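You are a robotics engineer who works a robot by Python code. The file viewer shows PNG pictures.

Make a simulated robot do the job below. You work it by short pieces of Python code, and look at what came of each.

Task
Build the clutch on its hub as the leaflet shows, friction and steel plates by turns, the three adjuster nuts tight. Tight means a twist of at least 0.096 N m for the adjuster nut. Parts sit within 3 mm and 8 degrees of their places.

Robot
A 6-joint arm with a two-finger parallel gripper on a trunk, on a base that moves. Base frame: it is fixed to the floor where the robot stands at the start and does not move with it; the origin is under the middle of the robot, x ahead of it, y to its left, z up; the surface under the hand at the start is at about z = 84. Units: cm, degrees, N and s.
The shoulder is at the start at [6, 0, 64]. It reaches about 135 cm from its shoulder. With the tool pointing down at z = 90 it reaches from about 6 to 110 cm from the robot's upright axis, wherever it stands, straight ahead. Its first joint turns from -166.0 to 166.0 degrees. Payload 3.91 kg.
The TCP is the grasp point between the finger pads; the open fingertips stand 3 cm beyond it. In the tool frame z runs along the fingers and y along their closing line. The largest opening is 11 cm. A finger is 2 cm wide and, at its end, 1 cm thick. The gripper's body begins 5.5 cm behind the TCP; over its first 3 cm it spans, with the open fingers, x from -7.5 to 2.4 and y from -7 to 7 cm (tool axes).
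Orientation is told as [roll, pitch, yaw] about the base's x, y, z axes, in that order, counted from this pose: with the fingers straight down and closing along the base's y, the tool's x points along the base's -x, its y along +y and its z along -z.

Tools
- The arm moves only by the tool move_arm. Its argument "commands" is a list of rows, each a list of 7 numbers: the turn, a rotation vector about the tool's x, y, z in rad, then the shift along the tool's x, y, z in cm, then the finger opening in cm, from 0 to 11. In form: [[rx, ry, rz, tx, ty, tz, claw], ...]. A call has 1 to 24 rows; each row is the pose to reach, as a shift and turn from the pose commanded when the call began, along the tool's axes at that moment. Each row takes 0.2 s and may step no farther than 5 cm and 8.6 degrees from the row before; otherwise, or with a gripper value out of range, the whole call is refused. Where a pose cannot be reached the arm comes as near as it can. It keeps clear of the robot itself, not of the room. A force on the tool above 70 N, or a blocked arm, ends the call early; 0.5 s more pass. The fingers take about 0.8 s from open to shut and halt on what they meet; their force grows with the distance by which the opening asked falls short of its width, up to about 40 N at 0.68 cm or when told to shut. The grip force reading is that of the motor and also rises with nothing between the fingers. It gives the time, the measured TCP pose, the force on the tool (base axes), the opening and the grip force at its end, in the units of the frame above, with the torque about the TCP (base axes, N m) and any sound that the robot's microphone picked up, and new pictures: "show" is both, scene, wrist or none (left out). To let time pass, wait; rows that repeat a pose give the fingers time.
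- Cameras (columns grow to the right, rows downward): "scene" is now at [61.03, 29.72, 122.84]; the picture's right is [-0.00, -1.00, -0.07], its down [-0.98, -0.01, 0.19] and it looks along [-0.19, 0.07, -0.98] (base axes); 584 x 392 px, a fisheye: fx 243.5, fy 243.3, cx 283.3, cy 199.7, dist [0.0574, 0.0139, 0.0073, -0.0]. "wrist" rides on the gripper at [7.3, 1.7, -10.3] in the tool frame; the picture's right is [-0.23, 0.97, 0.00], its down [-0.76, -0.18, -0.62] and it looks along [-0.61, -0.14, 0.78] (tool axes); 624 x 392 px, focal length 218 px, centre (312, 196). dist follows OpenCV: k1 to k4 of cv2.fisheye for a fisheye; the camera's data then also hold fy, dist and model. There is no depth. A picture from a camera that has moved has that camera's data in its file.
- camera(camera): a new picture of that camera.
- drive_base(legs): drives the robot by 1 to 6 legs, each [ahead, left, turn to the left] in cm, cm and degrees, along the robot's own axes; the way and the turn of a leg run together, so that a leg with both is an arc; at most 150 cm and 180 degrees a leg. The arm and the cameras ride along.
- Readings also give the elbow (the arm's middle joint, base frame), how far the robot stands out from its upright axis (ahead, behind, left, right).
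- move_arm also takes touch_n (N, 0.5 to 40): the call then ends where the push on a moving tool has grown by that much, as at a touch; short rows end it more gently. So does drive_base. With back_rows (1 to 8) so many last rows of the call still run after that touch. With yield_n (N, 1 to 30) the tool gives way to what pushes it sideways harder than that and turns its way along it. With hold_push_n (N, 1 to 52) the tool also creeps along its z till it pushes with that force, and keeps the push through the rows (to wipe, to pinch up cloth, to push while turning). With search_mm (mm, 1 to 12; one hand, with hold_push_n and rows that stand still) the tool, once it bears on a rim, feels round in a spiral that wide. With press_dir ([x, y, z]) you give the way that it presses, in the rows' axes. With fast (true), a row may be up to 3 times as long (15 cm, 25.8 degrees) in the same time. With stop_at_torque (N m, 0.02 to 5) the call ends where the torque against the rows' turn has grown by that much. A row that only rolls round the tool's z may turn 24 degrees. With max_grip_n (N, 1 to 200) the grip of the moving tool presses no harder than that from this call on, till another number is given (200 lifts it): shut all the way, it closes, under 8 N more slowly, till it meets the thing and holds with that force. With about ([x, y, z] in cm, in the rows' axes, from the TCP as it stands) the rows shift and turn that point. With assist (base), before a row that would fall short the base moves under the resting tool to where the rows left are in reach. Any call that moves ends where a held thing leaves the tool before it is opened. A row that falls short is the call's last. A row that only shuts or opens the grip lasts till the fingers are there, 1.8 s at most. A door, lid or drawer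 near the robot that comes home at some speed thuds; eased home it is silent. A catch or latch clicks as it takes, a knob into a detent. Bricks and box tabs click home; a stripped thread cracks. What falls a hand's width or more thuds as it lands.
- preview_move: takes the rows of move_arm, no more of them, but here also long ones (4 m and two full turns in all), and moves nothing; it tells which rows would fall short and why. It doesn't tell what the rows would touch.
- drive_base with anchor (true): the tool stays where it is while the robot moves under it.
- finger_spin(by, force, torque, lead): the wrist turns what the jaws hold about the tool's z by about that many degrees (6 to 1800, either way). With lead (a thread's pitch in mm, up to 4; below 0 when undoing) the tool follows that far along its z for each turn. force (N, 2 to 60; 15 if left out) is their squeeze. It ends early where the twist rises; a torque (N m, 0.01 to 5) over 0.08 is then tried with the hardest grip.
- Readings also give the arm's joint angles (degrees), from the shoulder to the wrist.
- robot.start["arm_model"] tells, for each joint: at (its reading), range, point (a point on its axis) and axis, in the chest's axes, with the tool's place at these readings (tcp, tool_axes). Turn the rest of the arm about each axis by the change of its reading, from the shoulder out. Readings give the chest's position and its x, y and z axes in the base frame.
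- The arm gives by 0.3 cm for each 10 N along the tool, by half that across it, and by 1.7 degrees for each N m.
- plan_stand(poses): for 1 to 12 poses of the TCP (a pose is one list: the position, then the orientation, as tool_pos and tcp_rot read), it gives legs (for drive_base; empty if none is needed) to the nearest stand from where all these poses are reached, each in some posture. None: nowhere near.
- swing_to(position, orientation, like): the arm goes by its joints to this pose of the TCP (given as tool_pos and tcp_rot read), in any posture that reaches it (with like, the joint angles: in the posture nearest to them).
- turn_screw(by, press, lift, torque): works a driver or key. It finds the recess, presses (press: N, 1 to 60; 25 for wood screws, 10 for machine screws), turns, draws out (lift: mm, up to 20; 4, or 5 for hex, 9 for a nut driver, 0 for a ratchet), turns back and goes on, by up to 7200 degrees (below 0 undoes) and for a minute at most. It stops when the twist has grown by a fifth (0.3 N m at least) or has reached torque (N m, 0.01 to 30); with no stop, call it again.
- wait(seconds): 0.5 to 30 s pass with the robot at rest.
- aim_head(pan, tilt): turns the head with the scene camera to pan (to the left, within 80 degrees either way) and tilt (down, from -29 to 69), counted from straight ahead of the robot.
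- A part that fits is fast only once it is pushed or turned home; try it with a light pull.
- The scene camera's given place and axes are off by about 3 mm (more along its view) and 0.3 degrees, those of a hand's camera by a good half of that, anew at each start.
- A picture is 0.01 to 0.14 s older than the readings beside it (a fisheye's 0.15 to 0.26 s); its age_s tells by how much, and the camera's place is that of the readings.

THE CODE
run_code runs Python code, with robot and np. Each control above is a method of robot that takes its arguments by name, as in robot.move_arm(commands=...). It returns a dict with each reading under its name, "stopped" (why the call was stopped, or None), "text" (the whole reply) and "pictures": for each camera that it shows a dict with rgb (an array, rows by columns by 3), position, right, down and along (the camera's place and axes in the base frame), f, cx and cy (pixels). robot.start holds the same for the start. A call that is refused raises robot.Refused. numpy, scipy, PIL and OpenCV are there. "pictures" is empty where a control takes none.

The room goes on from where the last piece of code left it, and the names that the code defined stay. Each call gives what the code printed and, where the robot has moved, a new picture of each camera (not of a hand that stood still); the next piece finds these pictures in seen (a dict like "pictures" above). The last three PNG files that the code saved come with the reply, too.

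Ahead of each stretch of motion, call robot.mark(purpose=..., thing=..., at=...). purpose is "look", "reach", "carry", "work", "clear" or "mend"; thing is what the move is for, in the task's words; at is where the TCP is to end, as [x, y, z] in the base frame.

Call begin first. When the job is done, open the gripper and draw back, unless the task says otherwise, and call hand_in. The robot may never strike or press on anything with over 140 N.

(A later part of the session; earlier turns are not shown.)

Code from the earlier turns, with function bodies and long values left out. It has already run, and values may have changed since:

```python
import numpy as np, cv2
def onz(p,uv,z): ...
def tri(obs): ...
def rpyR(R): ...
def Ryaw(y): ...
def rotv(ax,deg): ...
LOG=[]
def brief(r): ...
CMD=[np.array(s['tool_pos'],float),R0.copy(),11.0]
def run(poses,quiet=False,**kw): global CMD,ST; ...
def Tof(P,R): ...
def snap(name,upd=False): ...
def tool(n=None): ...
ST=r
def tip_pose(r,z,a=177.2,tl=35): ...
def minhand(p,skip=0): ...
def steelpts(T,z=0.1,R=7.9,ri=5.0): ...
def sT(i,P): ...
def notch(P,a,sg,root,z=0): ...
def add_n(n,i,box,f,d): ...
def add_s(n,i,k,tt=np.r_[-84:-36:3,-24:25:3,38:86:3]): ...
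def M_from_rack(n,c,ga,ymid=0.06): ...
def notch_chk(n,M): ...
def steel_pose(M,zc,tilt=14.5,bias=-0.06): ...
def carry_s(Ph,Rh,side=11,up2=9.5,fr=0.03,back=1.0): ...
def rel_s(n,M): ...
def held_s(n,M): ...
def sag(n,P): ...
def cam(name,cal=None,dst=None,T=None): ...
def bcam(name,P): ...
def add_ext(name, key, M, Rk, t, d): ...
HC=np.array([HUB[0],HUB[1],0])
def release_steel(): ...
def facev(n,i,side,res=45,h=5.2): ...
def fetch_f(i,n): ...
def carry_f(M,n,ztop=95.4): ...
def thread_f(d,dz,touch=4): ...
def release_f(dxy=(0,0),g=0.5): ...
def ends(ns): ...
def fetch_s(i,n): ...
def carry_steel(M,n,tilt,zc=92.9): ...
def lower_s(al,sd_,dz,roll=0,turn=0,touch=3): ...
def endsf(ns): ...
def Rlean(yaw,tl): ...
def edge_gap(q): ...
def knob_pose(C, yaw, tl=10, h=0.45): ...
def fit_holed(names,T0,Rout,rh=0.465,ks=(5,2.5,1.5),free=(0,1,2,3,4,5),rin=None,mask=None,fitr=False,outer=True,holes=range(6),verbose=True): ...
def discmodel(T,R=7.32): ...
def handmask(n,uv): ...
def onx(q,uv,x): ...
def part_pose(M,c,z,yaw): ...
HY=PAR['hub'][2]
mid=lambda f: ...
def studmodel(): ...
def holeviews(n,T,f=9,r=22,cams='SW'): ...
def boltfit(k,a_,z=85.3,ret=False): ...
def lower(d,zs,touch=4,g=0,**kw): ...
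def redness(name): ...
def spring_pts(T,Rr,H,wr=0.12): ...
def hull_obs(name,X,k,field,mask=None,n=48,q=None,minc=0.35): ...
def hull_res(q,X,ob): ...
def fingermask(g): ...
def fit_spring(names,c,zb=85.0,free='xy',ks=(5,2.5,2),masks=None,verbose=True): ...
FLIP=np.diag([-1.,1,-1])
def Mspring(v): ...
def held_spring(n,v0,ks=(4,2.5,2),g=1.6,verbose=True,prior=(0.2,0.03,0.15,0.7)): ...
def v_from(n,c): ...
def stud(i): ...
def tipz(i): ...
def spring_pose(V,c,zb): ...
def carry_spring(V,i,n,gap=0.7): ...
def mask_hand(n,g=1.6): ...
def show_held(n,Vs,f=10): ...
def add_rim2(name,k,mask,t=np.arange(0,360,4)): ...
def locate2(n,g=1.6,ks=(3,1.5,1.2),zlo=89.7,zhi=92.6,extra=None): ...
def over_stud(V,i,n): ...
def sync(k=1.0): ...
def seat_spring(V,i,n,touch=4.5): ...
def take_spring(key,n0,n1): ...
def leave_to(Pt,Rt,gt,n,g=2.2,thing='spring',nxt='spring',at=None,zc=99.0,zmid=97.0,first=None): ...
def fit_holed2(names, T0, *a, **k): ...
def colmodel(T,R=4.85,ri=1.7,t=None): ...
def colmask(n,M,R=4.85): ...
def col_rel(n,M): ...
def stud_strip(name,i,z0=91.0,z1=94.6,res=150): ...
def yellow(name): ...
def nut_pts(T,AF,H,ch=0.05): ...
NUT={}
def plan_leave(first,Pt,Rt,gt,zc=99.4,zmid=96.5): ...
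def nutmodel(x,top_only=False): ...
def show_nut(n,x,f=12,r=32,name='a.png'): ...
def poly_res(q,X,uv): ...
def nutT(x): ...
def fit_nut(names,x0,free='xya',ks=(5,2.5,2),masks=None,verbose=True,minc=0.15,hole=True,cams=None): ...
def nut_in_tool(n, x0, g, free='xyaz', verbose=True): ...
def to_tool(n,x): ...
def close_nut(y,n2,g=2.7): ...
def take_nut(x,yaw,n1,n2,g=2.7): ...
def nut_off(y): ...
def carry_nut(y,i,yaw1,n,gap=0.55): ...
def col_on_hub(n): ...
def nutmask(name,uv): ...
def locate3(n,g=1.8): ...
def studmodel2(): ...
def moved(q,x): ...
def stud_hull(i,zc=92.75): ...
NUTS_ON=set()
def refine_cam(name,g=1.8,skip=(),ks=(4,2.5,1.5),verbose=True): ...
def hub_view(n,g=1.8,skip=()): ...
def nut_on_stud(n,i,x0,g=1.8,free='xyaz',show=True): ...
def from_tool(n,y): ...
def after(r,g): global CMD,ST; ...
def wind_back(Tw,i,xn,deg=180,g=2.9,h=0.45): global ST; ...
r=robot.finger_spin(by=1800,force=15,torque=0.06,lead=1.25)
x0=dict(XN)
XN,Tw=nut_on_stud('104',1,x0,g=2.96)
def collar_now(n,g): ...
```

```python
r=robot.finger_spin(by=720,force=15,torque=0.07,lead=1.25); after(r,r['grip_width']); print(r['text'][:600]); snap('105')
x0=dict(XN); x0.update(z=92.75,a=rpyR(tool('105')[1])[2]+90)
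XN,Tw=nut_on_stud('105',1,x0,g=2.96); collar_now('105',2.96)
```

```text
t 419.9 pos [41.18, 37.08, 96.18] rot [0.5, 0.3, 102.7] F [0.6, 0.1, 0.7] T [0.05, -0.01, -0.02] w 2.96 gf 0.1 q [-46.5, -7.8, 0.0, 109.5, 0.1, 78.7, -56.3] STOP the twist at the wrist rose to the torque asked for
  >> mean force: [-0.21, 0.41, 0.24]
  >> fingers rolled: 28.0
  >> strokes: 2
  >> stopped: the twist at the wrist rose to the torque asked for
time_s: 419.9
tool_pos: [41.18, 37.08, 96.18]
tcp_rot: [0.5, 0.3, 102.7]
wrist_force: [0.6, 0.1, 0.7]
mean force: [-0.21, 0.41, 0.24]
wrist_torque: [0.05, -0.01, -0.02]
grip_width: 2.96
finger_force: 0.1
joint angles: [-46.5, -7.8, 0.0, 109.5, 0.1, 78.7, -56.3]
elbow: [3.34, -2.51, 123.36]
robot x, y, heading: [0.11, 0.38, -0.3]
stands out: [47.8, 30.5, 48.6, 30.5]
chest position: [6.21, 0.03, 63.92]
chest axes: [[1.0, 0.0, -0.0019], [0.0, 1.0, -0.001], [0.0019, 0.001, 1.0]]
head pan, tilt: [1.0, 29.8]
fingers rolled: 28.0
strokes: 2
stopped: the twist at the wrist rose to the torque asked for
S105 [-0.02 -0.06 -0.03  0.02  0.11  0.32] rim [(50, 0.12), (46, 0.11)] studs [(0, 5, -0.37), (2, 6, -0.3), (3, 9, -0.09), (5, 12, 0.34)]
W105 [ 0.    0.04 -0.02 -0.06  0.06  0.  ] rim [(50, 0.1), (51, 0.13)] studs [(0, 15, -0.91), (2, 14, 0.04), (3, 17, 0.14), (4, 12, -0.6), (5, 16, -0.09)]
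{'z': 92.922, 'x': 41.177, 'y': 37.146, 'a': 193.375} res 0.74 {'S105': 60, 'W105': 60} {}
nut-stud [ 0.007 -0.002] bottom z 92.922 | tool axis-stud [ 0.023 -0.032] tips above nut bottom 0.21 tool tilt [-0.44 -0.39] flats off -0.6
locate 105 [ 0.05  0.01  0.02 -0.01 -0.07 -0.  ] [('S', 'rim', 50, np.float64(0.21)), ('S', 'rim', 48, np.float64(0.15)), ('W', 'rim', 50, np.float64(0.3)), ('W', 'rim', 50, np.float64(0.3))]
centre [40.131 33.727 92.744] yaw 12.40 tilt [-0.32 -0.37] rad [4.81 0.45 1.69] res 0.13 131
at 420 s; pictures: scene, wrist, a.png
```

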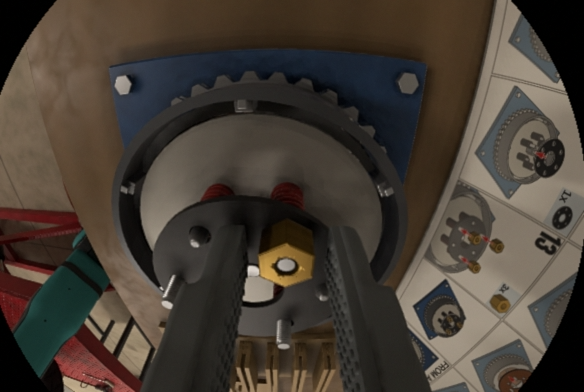

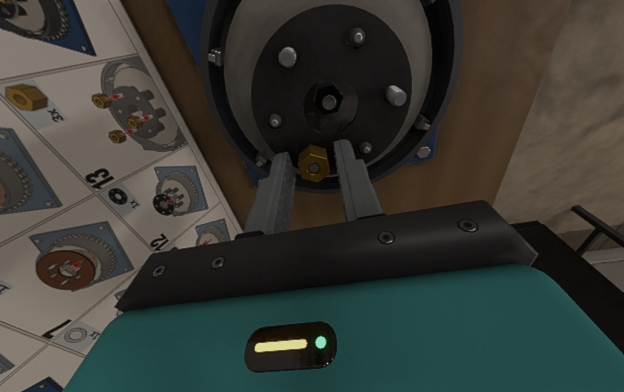

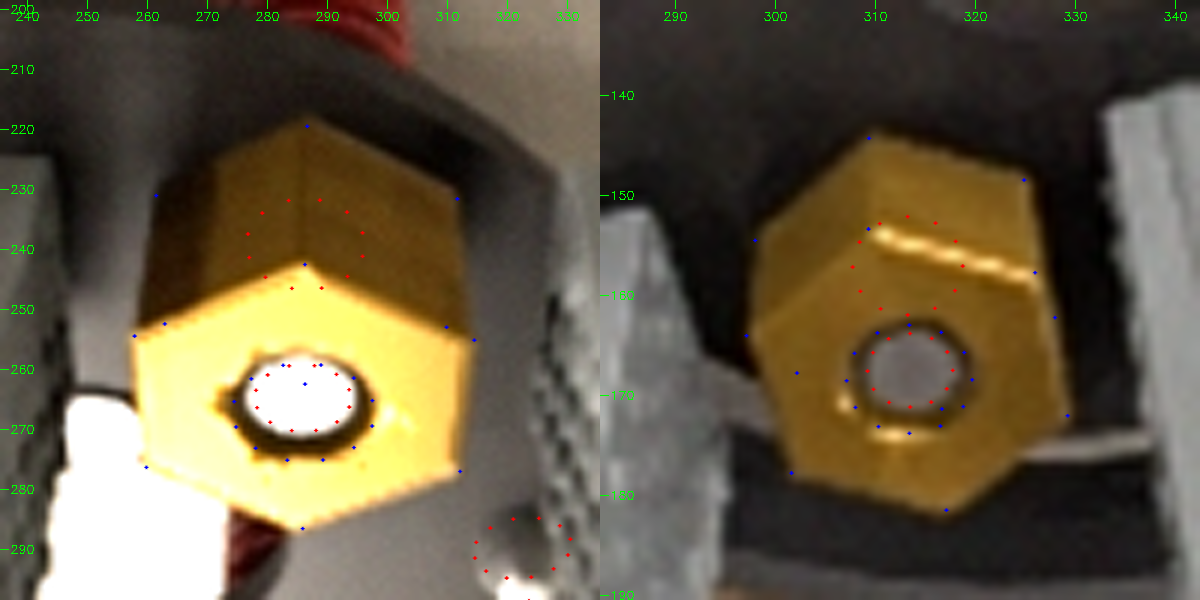

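```python
r=robot.finger_spin(by=540,force=15,torque=0.14,lead=1.25); after(r,r['grip_width']); snap('106')
x0=dict(XN); x0.update(z=92.85,a=rpyR(tool('106')[1])[2]+90)
XN,Tw=nut_on_stud('106',1,x0,g=2.96); collar_now('106',2.96)
```

```text
t 431.7 pos [41.15, 37.05, 96.2] rot [0.5, 0.2, 91.8] F [-0.3, 0.5, -0.5] T [0.01, 0.03, 0.01] w 2.96 gf 0.1 q [-46.5, -7.9, 0.0, 109.5, 0.2, 78.6, -45.3] STOP the twist at the wrist rose to the torque asked for
  >> mean force: [-0.13, 0.33, 0.19]
  >> fingers rolled: 0.0
  >> strokes: 2
  >> stopped: the twist at the wrist rose to the torque asked for
S106 [-0.04 -0.08 -0.05  0.01  0.14  0.36] rim [(55, 0.1), (46, 0.15)] studs [(2, 5, -0.27), (4, 4, -0.07), (5, 13, 0.03)]
W106 [ 0.01 -0.01 -0.04 -0.02  0.13 -0.06] rim [(50, 0.08), (48, 0.12)] studs [(0, 15, -0.38), (2, 14, -0.2), (3, 16, 0.12), (4, 10, -0.22), (5, 16, -0.01)]
{'z': 92.951, 'x': 41.157, 'y': 37.179, 'a': 182.32} res 0.59 {'S106': 60, 'W106': 60} {}
nut-stud [-0.014  0.031] bottom z 92.951 | tool axis-stud [ 0.001 -0.064] tips above nut bottom 0.20 tool tilt [-0.6  -0.21] flats off -0.6
locate 106 [ 0.07  0.02  0.04 -0.02 -0.07 -0.  ] [('S', 'rim', 53, np.float64(0.19)), ('S', 'rim', 49, np.float64(0.19)), ('W', 'rim', 50, np.float64(0.27)), ('W', 'rim', 51, np.float64(0.26))]
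centre [40.126 33.742 92.741] yaw 12.40 tilt [-0.17 -0.07] rad [4.81 0.45 1.69] res 0.12 127
at 432 s; pictures: scene, wrist, a.png
```

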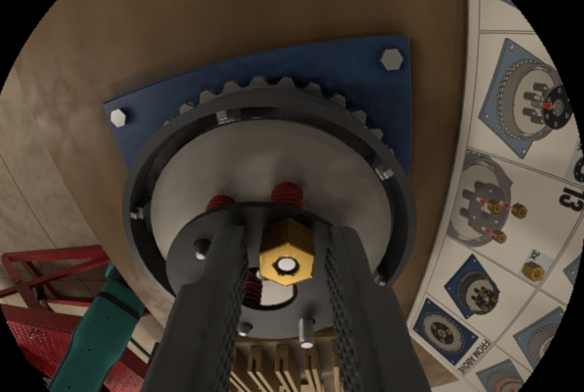

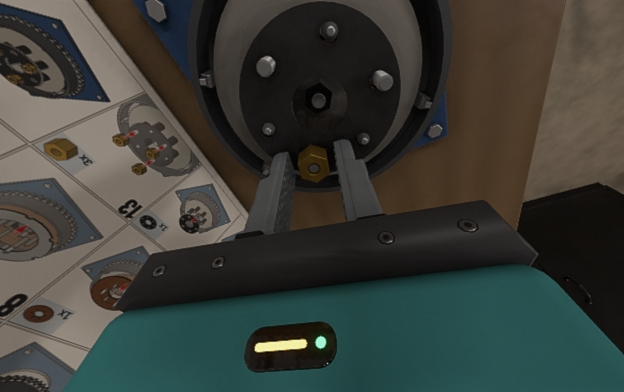

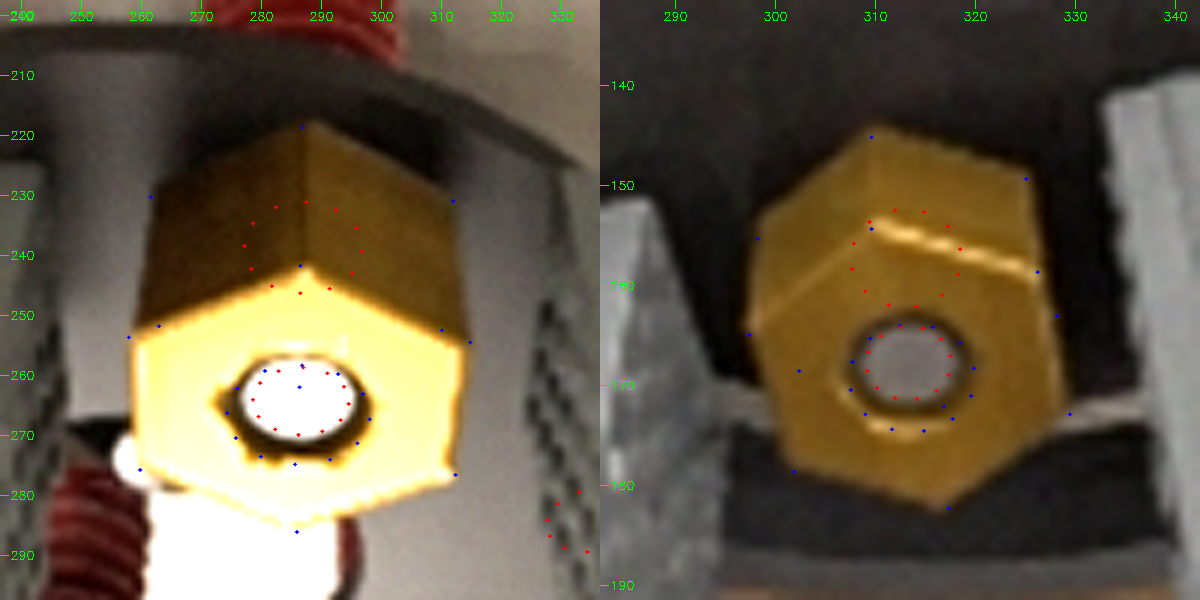

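```python
def goto_nut(key,yaw,n):
    Pa,Ra=tool(); g=ST['grip_width']; CMD[0]=CMD[0]*0.5+Pa*0.5; Pa,Ra=CMD[0].copy(),CMD[1].copy()
    first=[(Pa+[0,0,0.5],Ra,g)]; Pt=np.array([NUT[key]['x'],NUT[key]['y'],90.8])
    p=plan_leave(first,Pt,Ryaw(yaw),3.0,zc=100.2); k=next(j for j,x in enumerate(p) if x[0][2]>98.0)+1
    print([x[0].round(1).tolist() for x in p[:k+2]]); mh=minhand(p,k); print(len(p),k,mh); assert mh[0]>1.2
    assert all(np.linalg.norm(x[0][:2]-Pa[:2])<0.15 for x in p[:k] if x[0][2]<97.8)
    robot.mark(purpose='clear',thing='adjuster nut',at=np.r_[Pa[:2],99.5].round(1).tolist())
    run(p[:k],quiet=True); assert not ST['stopped']
    robot.mark(purpose='reach',thing='adjuster nut',at=np.r_[Pt[:2],88.4].round(1).tolist())
    run(p[k:]+[p[-1]]); snap(n); fm=fingermask(3.0)
    x=fit_nut(['S'+n,'W'+n],{a:NUT[key][a] for a in 'xyaz'},free='xyaz',masks={'S'+n:fm,'W'+n:fm}); show_nut(n,x); return x
NUTS_ON.add(1)
x=goto_nut('N2',112,'107')
```

```text
[[41.2, 37.0, 96.7], [41.2, 37.0, 97.5], [41.2, 36.6, 99.7], [41.2, 32.8, 100.1], [41.2, 28.8, 100.0]]
17 3 (np.float64(2.791426642040519), 'studs', 4)
t 436.9 pos [41.22, -10.87, 90.43] rot [0.0, -0.3, 111.9] F [-0.7, 0.2, -0.2] T [-0.04, 0.03, 0.01] w 2.96 gf 0.1 q [17.3, -21.3, 0.0, 126.4, 0.3, 75.0, -129.3]  
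  >> joints allow a turn about the tool's z of: [300.0, -40.0]
{'z': 84.771, 'x': 41.208, 'y': -11.023, 'a': 21.73} res 0.31 {'S107': 60, 'W107': 60} {'S107': 29, 'W107': 30}
at 437 s; pictures: scene, wrist, a.png
```

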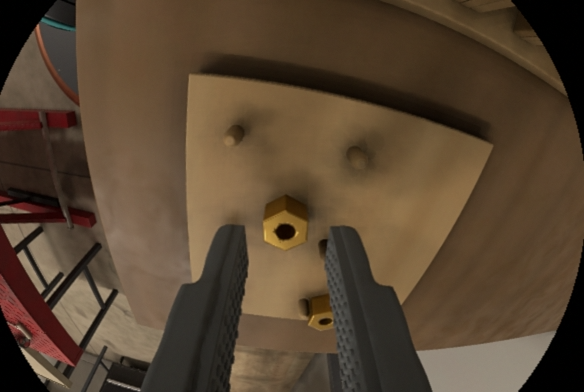

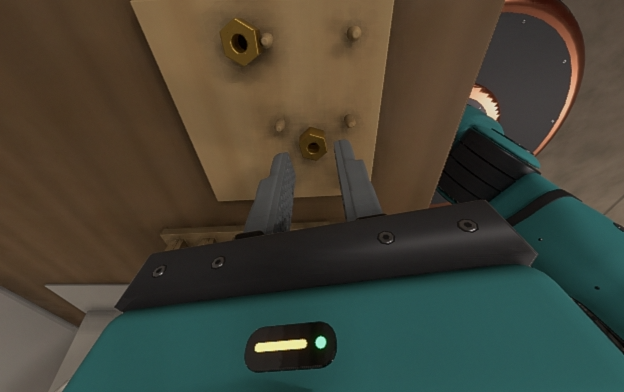

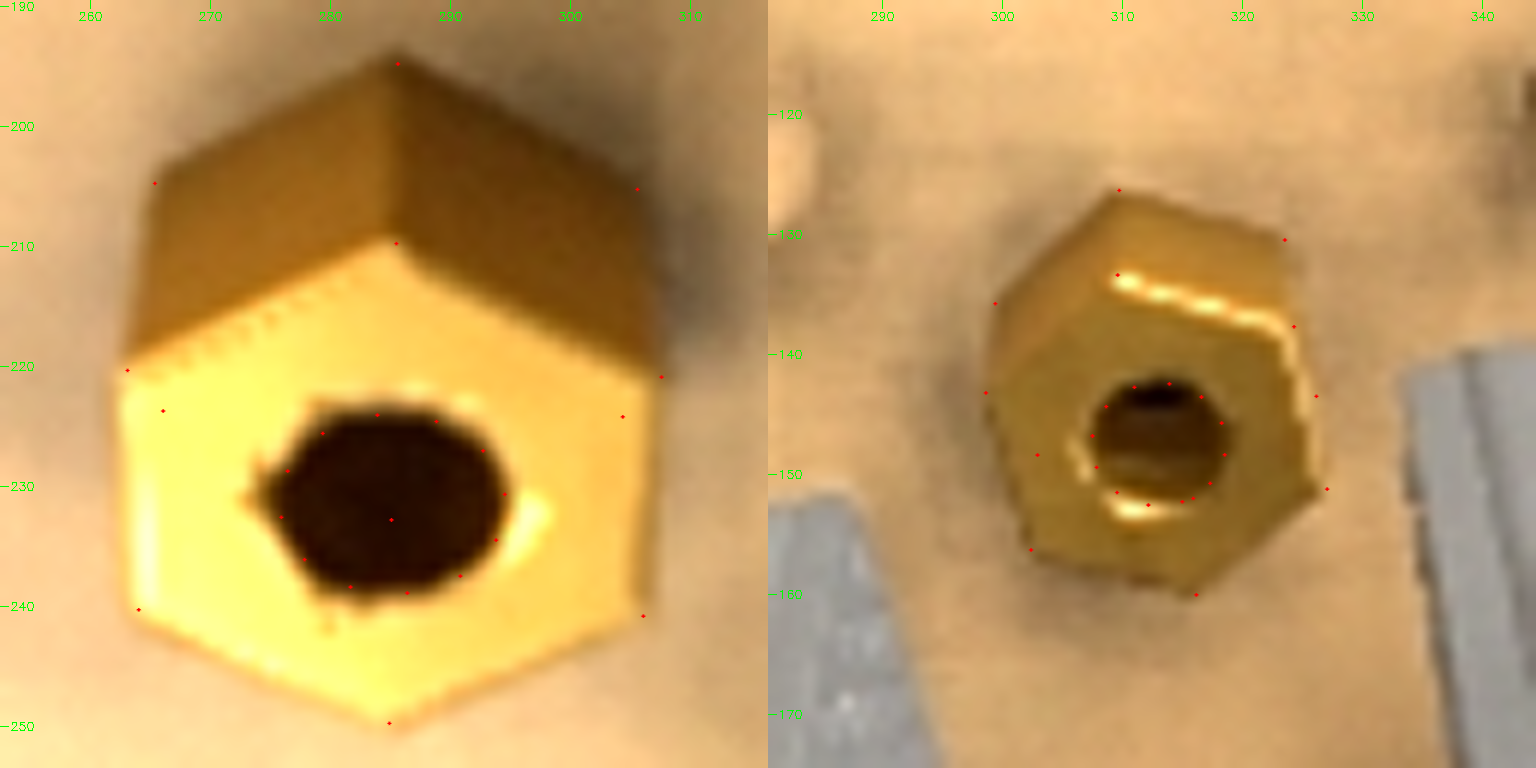

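```python
def close_nut(y,n2,g=2.7):
    Rg=CMD[1]; d=np.array([y['x'],y['y'],0.])
    Pn=CMD[0]+Rg@FLIP@d*(np.linalg.norm(d)>0.1)
    run([(Pn,Rg,g)]*int(np.linalg.norm(d)>0.1)+[(Pn,Rg,0),(Pn,Rg,0)]); snap(n2)
    return nut_in_tool(n2,dict(x=0,y=0,z=y['z'],a=30),1.85)
x['z']=84.88
YN=take_nut(x,111.8,'108','109'); assert 1.7<ST['grip_width']<1.9
carry_nut(YN,3,204,'110'); XN,Tw=nut_on_stud('110',3,from_tool('110',YN))
```

```text
sync [-0.02  0.28 -0.33] [ 0.24  0.14 -0.09]
{'z': -3.49, 'x': 0.088, 'y': -0.077, 'a': 31.304} res 0.28 {'S108': 60, 'W108': 50} {'S108': 28, 'W108': 30}
t 438.9 pos [41.29, -10.93, 88.31] rot [-0.3, 0.1, 111.8] F [0.2, -0.5, -0.8] T [0.01, 0.02, -0.03] w 1.81 gf 39.2 q [17.5, -20.9, 0.0, 128.5, 0.2, 72.1, -129.4]  
  >> mean force: [-0.65, 0.42, -0.48]
  >> joints allow a turn about the tool's z of: [300.0, -40.0]
{'z': -3.398, 'x': -0.017, 'y': 0.006, 'a': 29.691} res 0.19 {'S109': 29, 'W109': 26} {'S109': 29, 'W109': 30}
sync [-0.01 -0.03 -0.05] [ 0.01 -0.32  0.09]
16 (np.float64(1.7528950981703986), 'studs', 13) (np.float64(0.8983779473537652), 'studs', 15) j6 -157 -157
t 442.6 pos [36.65, 32.76, 98.27] rot [-0.1, 0.1, -156.2] F [-0.5, 0.3, -0.8] T [-0.02, 0.01, -0.01] w 1.81 gf 40.0 q [-47.0, -14.2, 0.0, 113.0, 0.0, 81.1, -156.8]  
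  >> joints allow a turn about the tool's z of: [330.0, -10.0]
S110 [ 0.09 -0.09  0.08  0.03 -0.15  0.14] rim [(60, 0.08), (61, 0.1)] studs [(0, 8, -0.3), (2, 3, 1.31), (4, 12, -0.07), (5, 4, -0.07)]
W110 [-0.01 -0.04  0.02 -0.01 -0.03 -0.01] rim [(48, 0.07), (47, 0.13)] studs [(0, 13, -0.54), (2, 11, -0.46), (4, 10, -0.32), (5, 16, 0.13)]
{'z': 94.922, 'x': 36.701, 'y': 32.804, 'a': -126.047} res 0.26 {'S110': 29, 'W110': 25} {'S110': 30, 'W110': 30}
nut-stud [ 0.156 -0.119] bottom z 94.922 | tool axis-stud [ 0.114 -0.137] tips above nut bottom 0.30 tool tilt [0.08 0.08] flats off -0.1
at 443 s; pictures: scene, wrist, a.png
```

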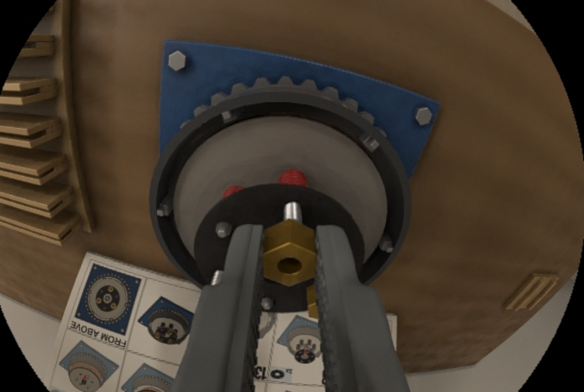

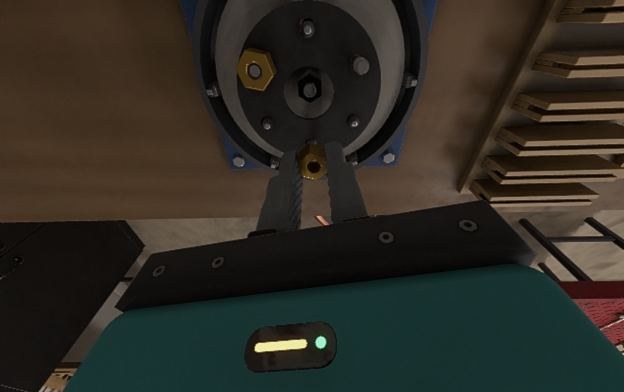

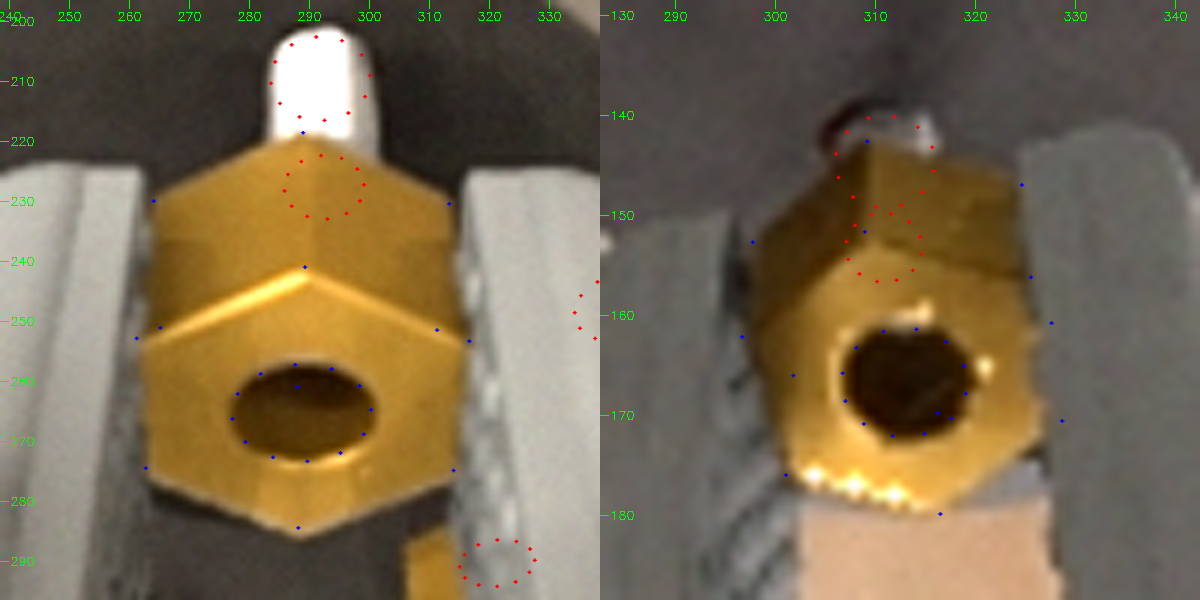

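```python
r=lower([-0.135,0.11],(0.15,0.35,0.55,0.72,0.9,1.1,1.3,1.45,1.58,1.7),touch=3); snap('111')
XN,Tw=nut_on_stud('111',3,from_tool('111',YN))
```

```text
t 445.2 pos [36.6, 32.84, 96.75] rot [0.0, 0.0, -156.2] F [0.6, -0.1, -0.4] T [0.03, -0.01, 0.02] w 1.81 gf 39.7 q [-47.3, -14.1, 0.0, 114.4, 0.0, 79.6, -156.5] STOP stopped in row 10: the force on the tool changed by as much as was asked; the commanded pose now lies on the row's line, as far along as the tool got
  >> joints allow a turn about the tool's z of: [330.0, -10.0]
  >> stopped in row 10: the force on the tool changed by as much as was asked; the commanded pose now lies on the row's line, as far along as the tool got
S111 [ 0.13 -0.03 -0.   -0.1  -0.13  0.28] rim [(57, 0.12), (59, 0.1)] studs [(0, 6, -0.12), (4, 15, -0.07)]
W111 [ 0.01  0.03  0.03 -0.03 -0.05  0.01] rim [(48, 0.07), (48, 0.13)] studs [(0, 8, -0.24), (2, 11, -0.4), (4, 8, -0.04), (5, 16, 0.08)]
{'z': 93.387, 'x': 36.513, 'y': 32.904, 'a': -123.727} res 0.44 {'S111': 29, 'W111': 25} {'S111': 30, 'W111': 30}
nut-stud [-0.032 -0.019] bottom z 93.387 | tool axis-stud [-0.051 -0.023] tips above nut bottom 0.38 tool tilt [0.02 0.  ] flats off -2.5
at 445 s; pictures: scene, wrist, a.png
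```

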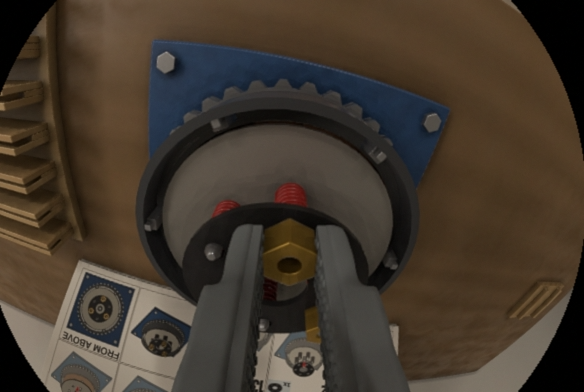

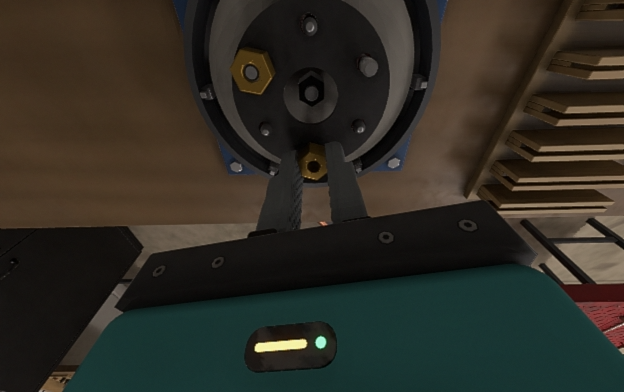

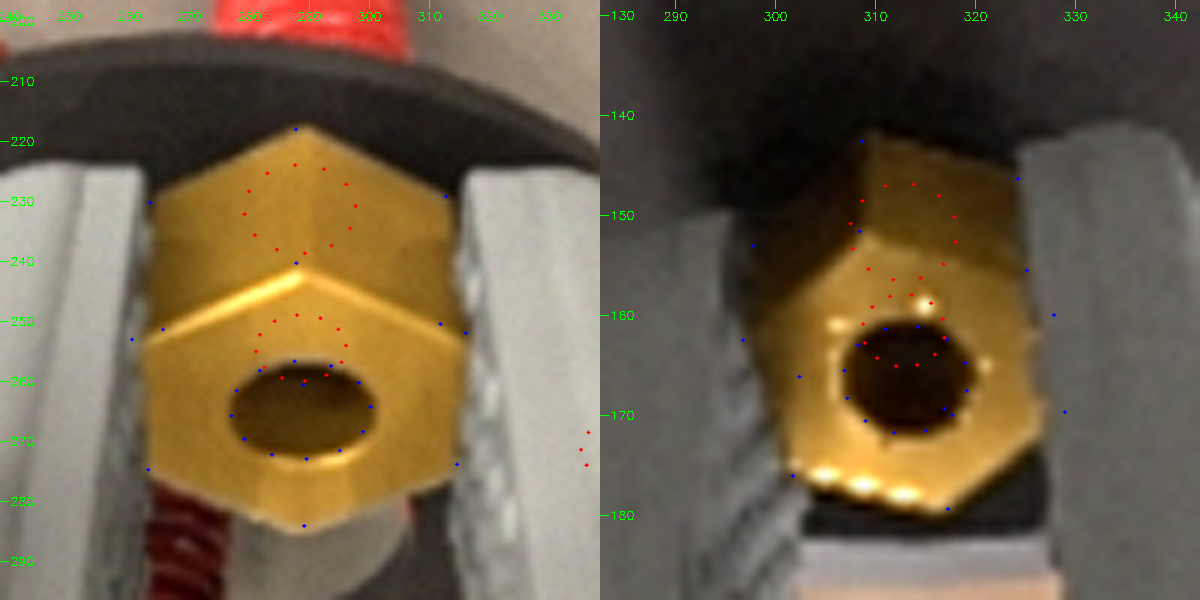

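```python
def first_turn(y,i,n,angles):
    robot.mark(purpose='work',thing='adjuster nut',at=np.r_[stud(i)[:2],96.3].round(1).tolist())
    rows=[[0,0,np.radians(a),0,0,0,0] for a in np.cumsum(angles)]
    r=robot.move_arm(commands=rows,about=[float(nut_off(y)[0]),0,0],hold_push_n=3,stop_at_torque=0.12); after(r,0); snap(n)
    return nut_on_stud(n,i,from_tool(n,y))
XN,Tw=first_turn(YN,3,'112',[6,12]+[19]*14+[12,4])
```

```text
t 449.9 pos [36.29, 32.91, 96.72] rot [0.1, 0.0, -96.5] F [0.9, 2.1, 3.3] T [0.03, 0.02, 0.01] w 1.78 gf 39.9 q [-47.2, -14.1, 0.0, 114.5, 0.0, 79.5, 143.6]  
  >> joints allow a turn about the tool's z of: [30.0, -310.0]
S112 [ 0.29 -0.01 -0.05  0.09 -0.04  0.56] rim [(53, 0.11), (61, 0.14)] studs [(0, 16, -0.14), (2, 15, 0.07), (4, 15, -0.24), (5, 19, 0.22)]
W112 [ 0.09 -0.03 -0.01  0.06 -0.07  0.06] rim [(56, 0.08), (54, 0.1)] studs [(0, 11, -0.23), (2, 14, -0.31), (5, 18, 0.26)]
{'z': 93.301, 'x': 36.532, 'y': 32.9, 'a': -70.759} res 0.28 {'S112': 29, 'W112': 25} {'S112': 30, 'W112': 30}
nut-stud [-0.012 -0.024] bottom z 93.301 | tool axis-stud [-0.013 -0.052] tips above nut bottom 0.37 tool tilt [0.09 0.07] flats off 4.4
at 450 s; pictures: scene, wrist, a.png
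```

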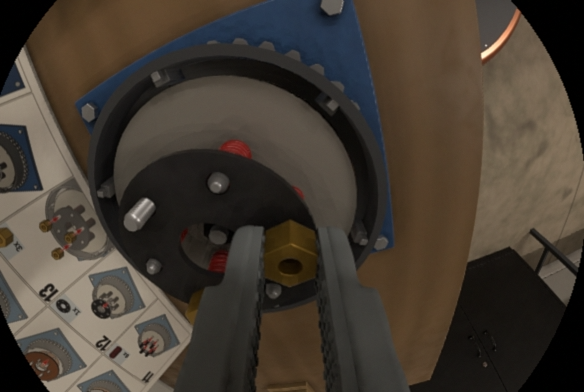

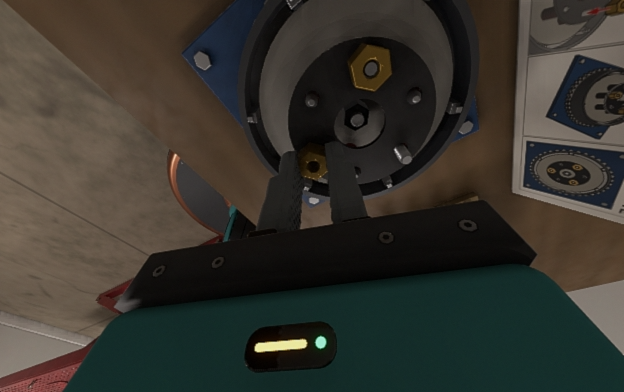

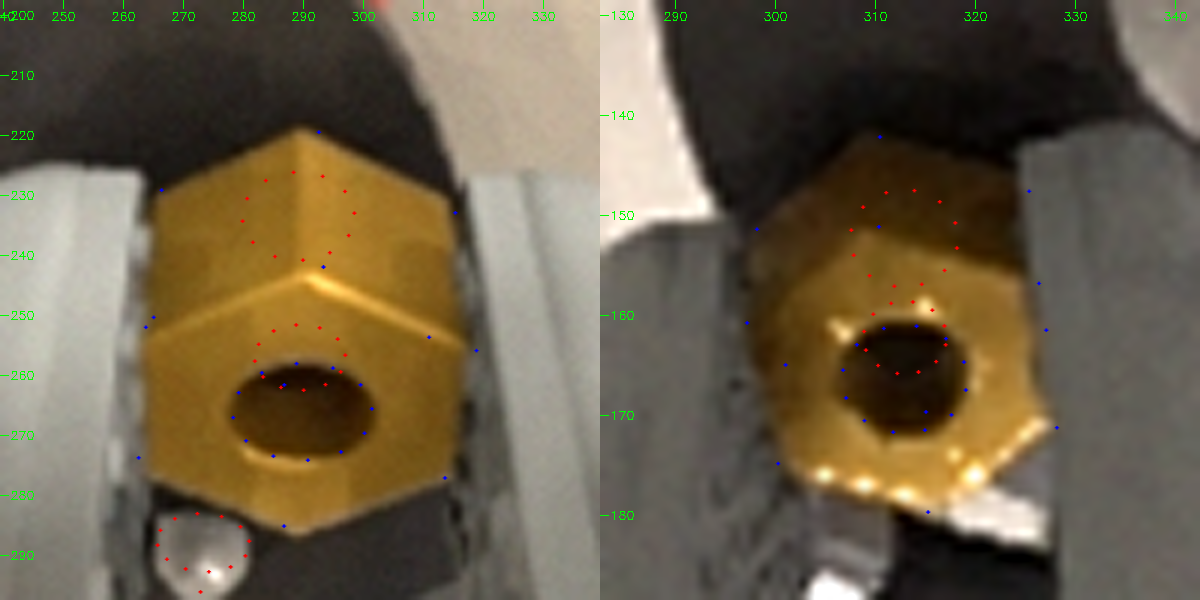

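```python
wind_back(Tw,3,XN,180,h=0.42)
r=robot.finger_spin(by=1440,force=15,torque=0.14,lead=1.25); after(r,r['grip_width']); snap('113')
x0=dict(XN); x0.update(z=92.92,a=rpyR(tool('113')[1])[2]+90)
XN,Tw=nut_on_stud('113',3,x0,g=2.96)
```

```text
shift [0.013 0.052 0.045]
t 453.6 pos [36.24, 32.89, 96.77] rot [0.0, 0.2, 83.9] F [0.8, 0.2, 0.7] T [0.0, -0.03, 0.04] w 2.9 gf 0.1 q [-47.3, -14.1, 0.0, 114.5, -0.1, 79.7, -36.6]  
  >> joints allow a turn about the tool's z of: [210.0, -130.0]
t 513.5 pos [36.53, 32.89, 96.35] rot [0.4, -0.4, -106.2] F [0.0, 0.0, 0.5] T [0.01, 0.01, 0.0] w 2.97 gf 0.1 q [-47.6, -13.9, 0.0, 114.7, -0.7, 79.3, 153.8]  
  >> mean force: [0.36, -0.02, -0.18]
  >> fingers rolled: 1090.0
  >> strokes: 7
S113 [ 0.17  0.04 -0.07  0.07 -0.06  0.18] rim [(51, 0.11), (58, 0.14)] studs [(0, 13, -0.13), (2, 15, 0.02), (4, 15, -0.37), (5, 19, 0.25)]
W113 [ 0.01  0.03 -0.03  0.05 -0.06  0.05] rim [(52, 0.07), (53, 0.12)] studs [(0, 14, -0.11), (2, 15, -0.42), (5, 18, 0.18)]
{'z': 92.984, 'x': 36.49, 'y': 32.816, 'a': -17.596} res 0.56 {'S113': 60, 'W113': 58} {}
nut-stud [-0.055 -0.107] bottom z 92.984 | tool axis-stud [0.03  0.066] tips above nut bottom 0.29 tool tilt [ 0.34 -0.51] flats off 1.6
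at 514 s; pictures: scene, wrist, a.png
```

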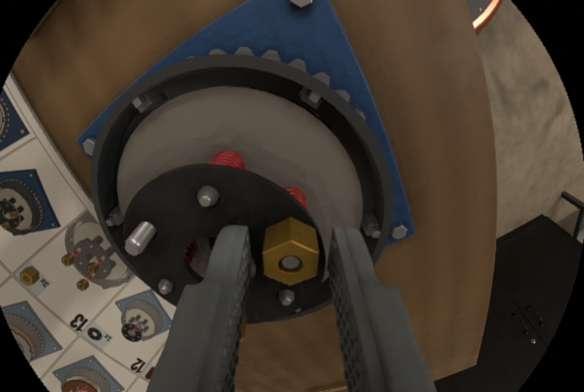

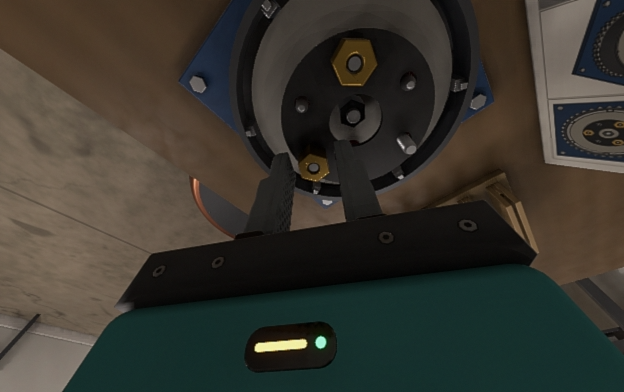

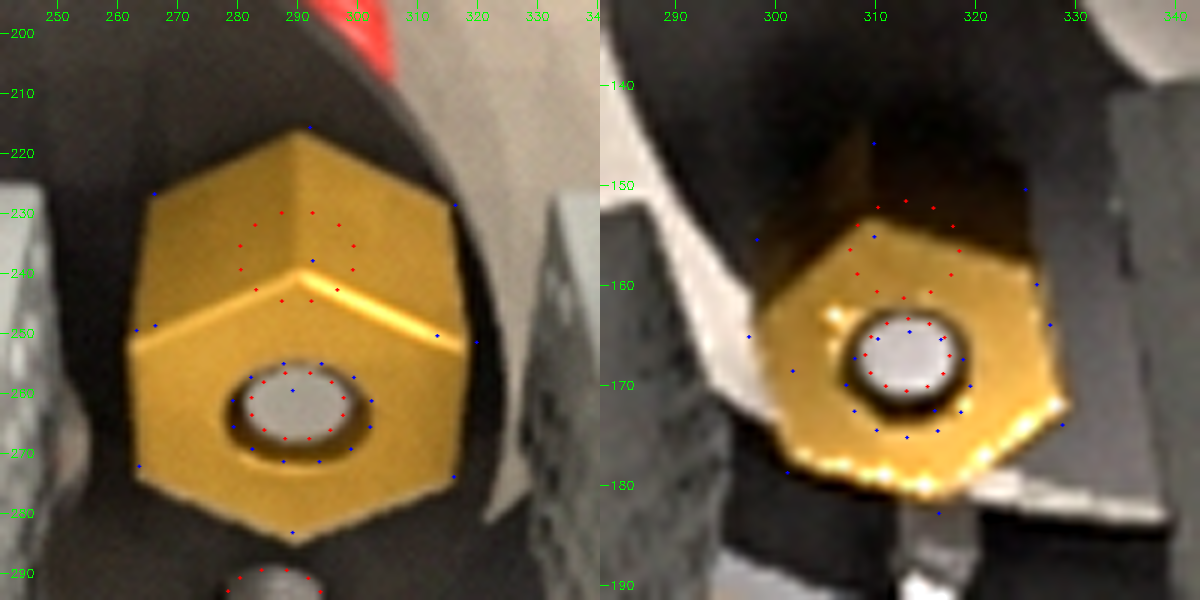

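```python
r=robot.finger_spin(by=540,force=15,torque=0.14,lead=1.25); after(r,r['grip_width']); snap('114')
x0=dict(XN); x0.update(z=92.9,a=rpyR(tool('114')[1])[2]+90)
XN,Tw=nut_on_stud('114',3,x0,g=2.96); collar_now('114',2.96)
```

```text
t 533.7 pos [36.55, 32.94, 96.2] rot [-0.1, 0.2, 89.3] F [0.6, 0.6, -1.2] T [0.02, -0.02, -0.03] w 2.97 gf 0.1 q [-47.4, -14.0, 0.0, 114.9, -0.2, 79.1, -41.9] STOP the twist at the wrist rose to the torque asked for
  >> mean force: [-0.05, -0.11, -0.01]
  >> fingers rolled: 38.0
  >> strokes: 2
  >> stopped: the twist at the wrist rose to the torque asked for
S114 [ 0.02 -0.13  0.02 -0.    0.25  0.19] rim [(59, 0.14), (61, 0.14)] studs [(0, 16, -0.03), (2, 15, -0.23), (5, 16, 0.18)]
W114 [ 0.01 -0.07  0.03  0.01  0.12 -0.02] rim [(66, 0.08), (68, 0.15)] studs [(0, 16, -0.21), (2, 15, -0.1), (4, 15, -0.85), (5, 18, -0.08)]
{'z': 92.937, 'x': 36.556, 'y': 32.8, 'a': 179.092} res 0.78 {'S114': 60, 'W114': 60} {}
nut-stud [ 0.011 -0.123] bottom z 92.937 | tool axis-stud [-0.017  0.014] tips above nut bottom 0.26 tool tilt [-0.05 -0.21] flats off 0.2
locate 114 [ 0.08  0.01  0.01 -0.06  0.1   0.01] [('S', 'rim', 58, np.float64(0.3)), ('S', 'rim', 60, np.float64(0.18)), ('W', 'rim', 66, np.float64(0.24)), ('W', 'rim', 67, np.float64(0.29))]
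centre [40.135 33.797 92.732] yaw 12.40 tilt [-0.26  0.48] rad [4.81 0.45 1.69] res 0.23 133
at 534 s; pictures: scene, wrist, a.png
```

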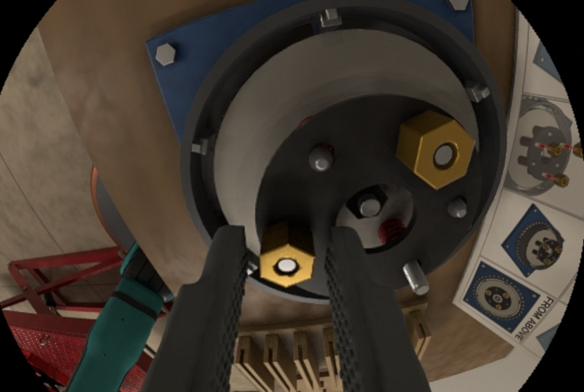

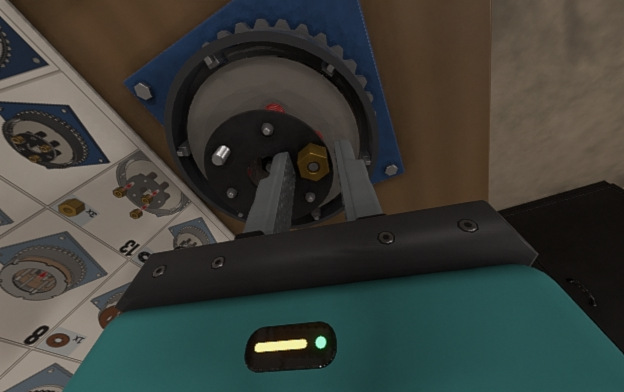

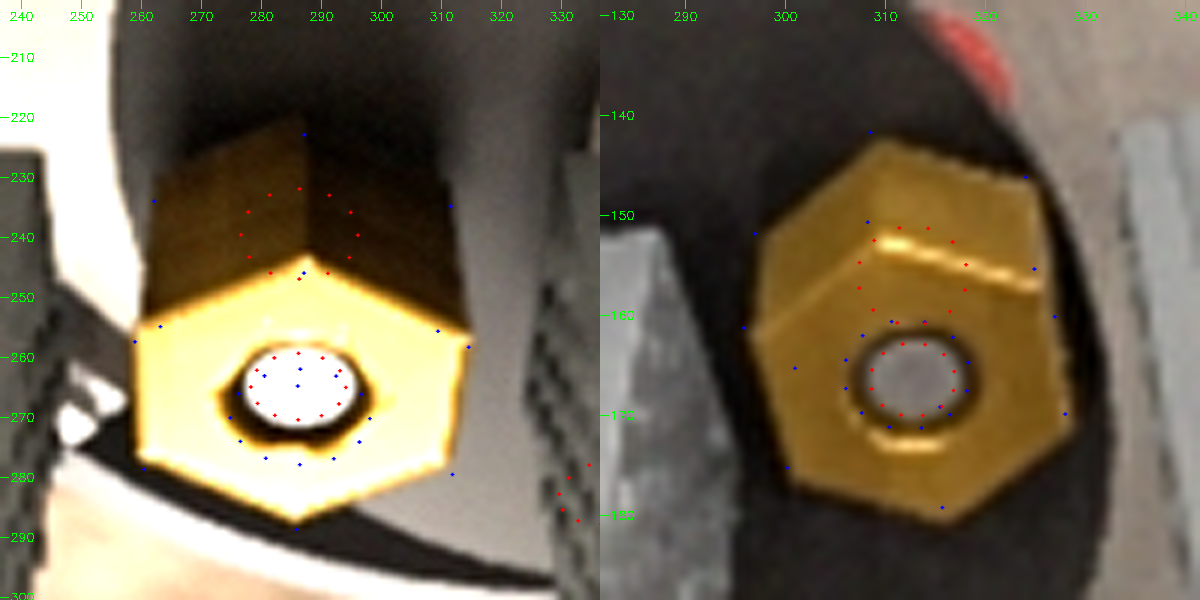

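```python
NUTS_ON.add(3)
x=goto_nut('N3',40.7,'115')
```

```text
[[36.5, 32.9, 96.7], [36.5, 32.9, 97.4], [36.6, 32.5, 99.7], [37.3, 28.9, 100.1], [38.1, 25.2, 100.1]]
18 3 (np.float64(2.8764283734799374), 'studs', 3)
t 538.8 pos [46.3, -16.67, 90.82] rot [0.0, -0.3, 40.8] F [-0.5, 0.2, -0.3] T [0.0, 0.0, 0.03] w 2.97 gf 0.0 q [22.6, -14.5, 0.0, 121.0, 0.2, 73.3, -63.6]  
  >> joints allow a turn about the tool's z of: [230.0, -100.0]
{'z': 84.94, 'x': 46.198, 'y': -16.603, 'a': 11.068} res 0.24 {'S115': 60, 'W115': 60} {'S115': 30, 'W115': 30}
at 539 s; pictures: scene, wrist, a.png
```

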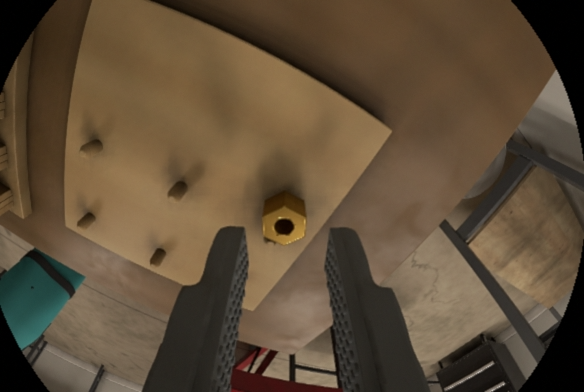

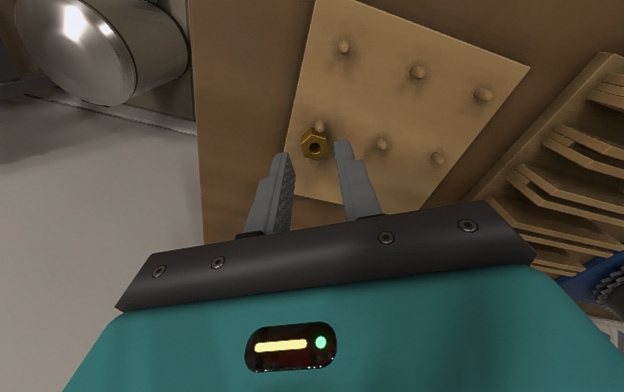

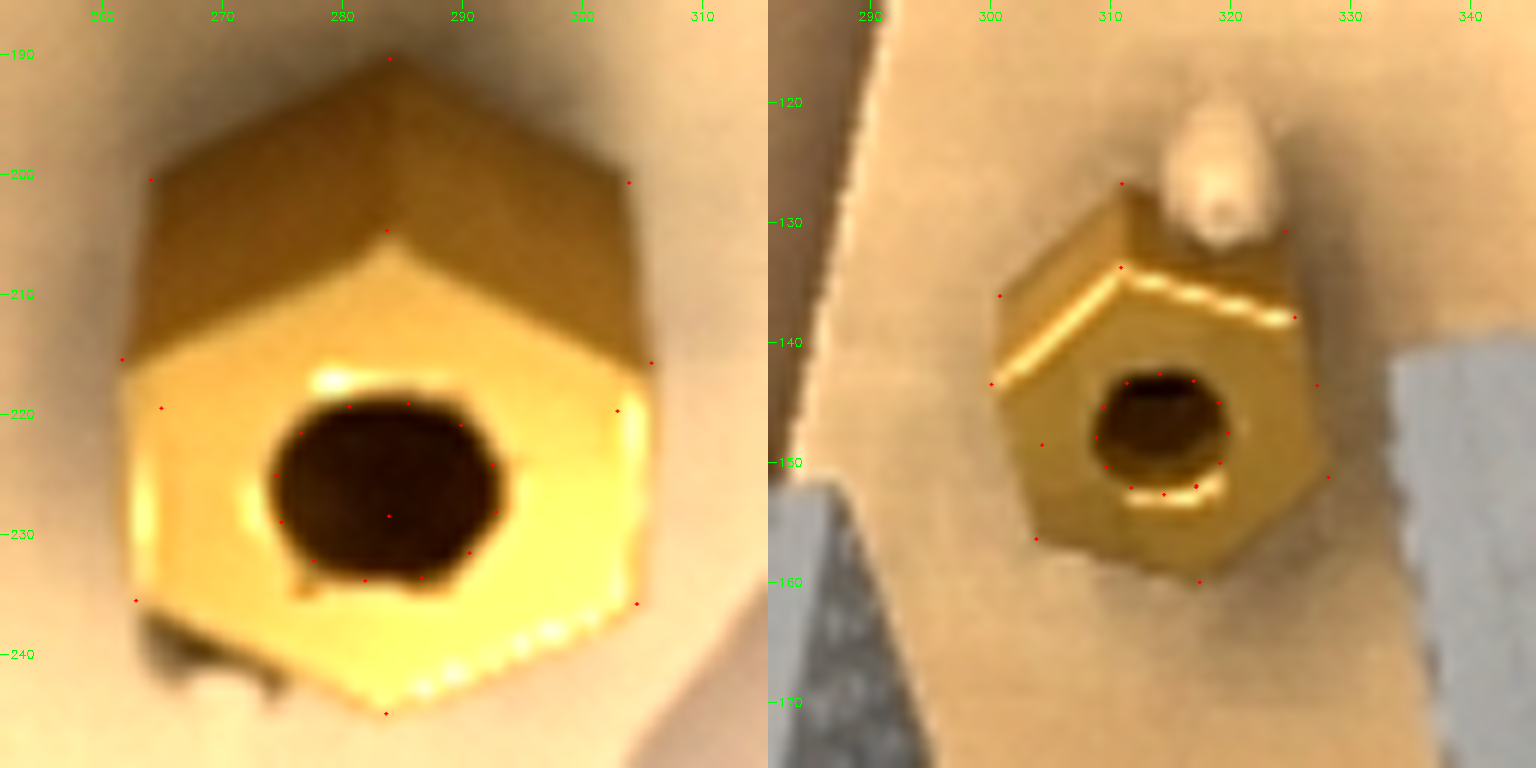

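```python
X,e=tri([(cam('S115'),(270.5,243.5)),(cam('W115'),(319.2,129.8))]); print(X.round(2),e)
for z in (85.8,85.95): 
    Xp=onz(cam('W115'),(319.2,129.8),z); d=Ryaw(41).T@(Xp-[x['x'],x['y'],0]); print(z,Xp.round(2),'tool xy',d[:2].round(2))
a,b=onz(cam('W115'),(314.8,126),85.5),onz(cam('W115'),(323.6,126),85.5); print('dia',np.linalg.norm(a-b).round(2),(Ryaw(41).T@((a+b)/2-[x['x'],x['y'],0])).round(2))
```

```text
[ 44.9 -16.9  86.1] [array([0.02, 0.  ]), array([ 0.02, -0.  ])]
85.8 [ 45.   -16.84  85.8 ] tool xy [1.05 0.61]
85.95 [ 44.95 -16.87  85.95] tool xy [1.11 0.62]
dia 0.65 [  1.21   0.65 -85.5 ]
at 539 s; pictures: none, as the robot has not moved
```

```python
sync(0.7); Rg=Ryaw(41); g=2.7; Pg=np.array([x['x'],x['y'],x['z']+0.5+3])+Rg@np.array([-0.22,0,0]); Pa=CMD[0]
run([(np.r_[Pg[:2]*0.7+Pa[:2]*0.3,Pa[2]-0.5],Rg,g),(Pg+[0,0,1.0],Rg,g),(Pg+[0,0,0.3],Rg,g),(Pg,Rg,g)]); snap('116')
y=nut_in_tool('116',to_tool('116',x),g)
```

```text
sync [0.11 0.03 0.04] [ 0.15 -0.23  0.15]
t 540.1 pos [46.36, -16.48, 88.5] rot [0.1, 0.3, 40.8] F [0.0, 0.2, -0.2] T [-0.01, -0.01, 0.01] w 2.66 gf 0.1 q [22.1, -13.9, 0.0, 123.0, -0.2, 70.9, -62.8]  
  >> joints allow a turn about the tool's z of: [230.0, -110.0]
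{'z': -3.53, 'x': -0.328, 'y': 0.003, 'a': 30.765} res 0.49 {'S116': 60, 'W116': 56} {'S116': 30, 'W116': 30}
at 540 s; pictures: scene, wrist
```

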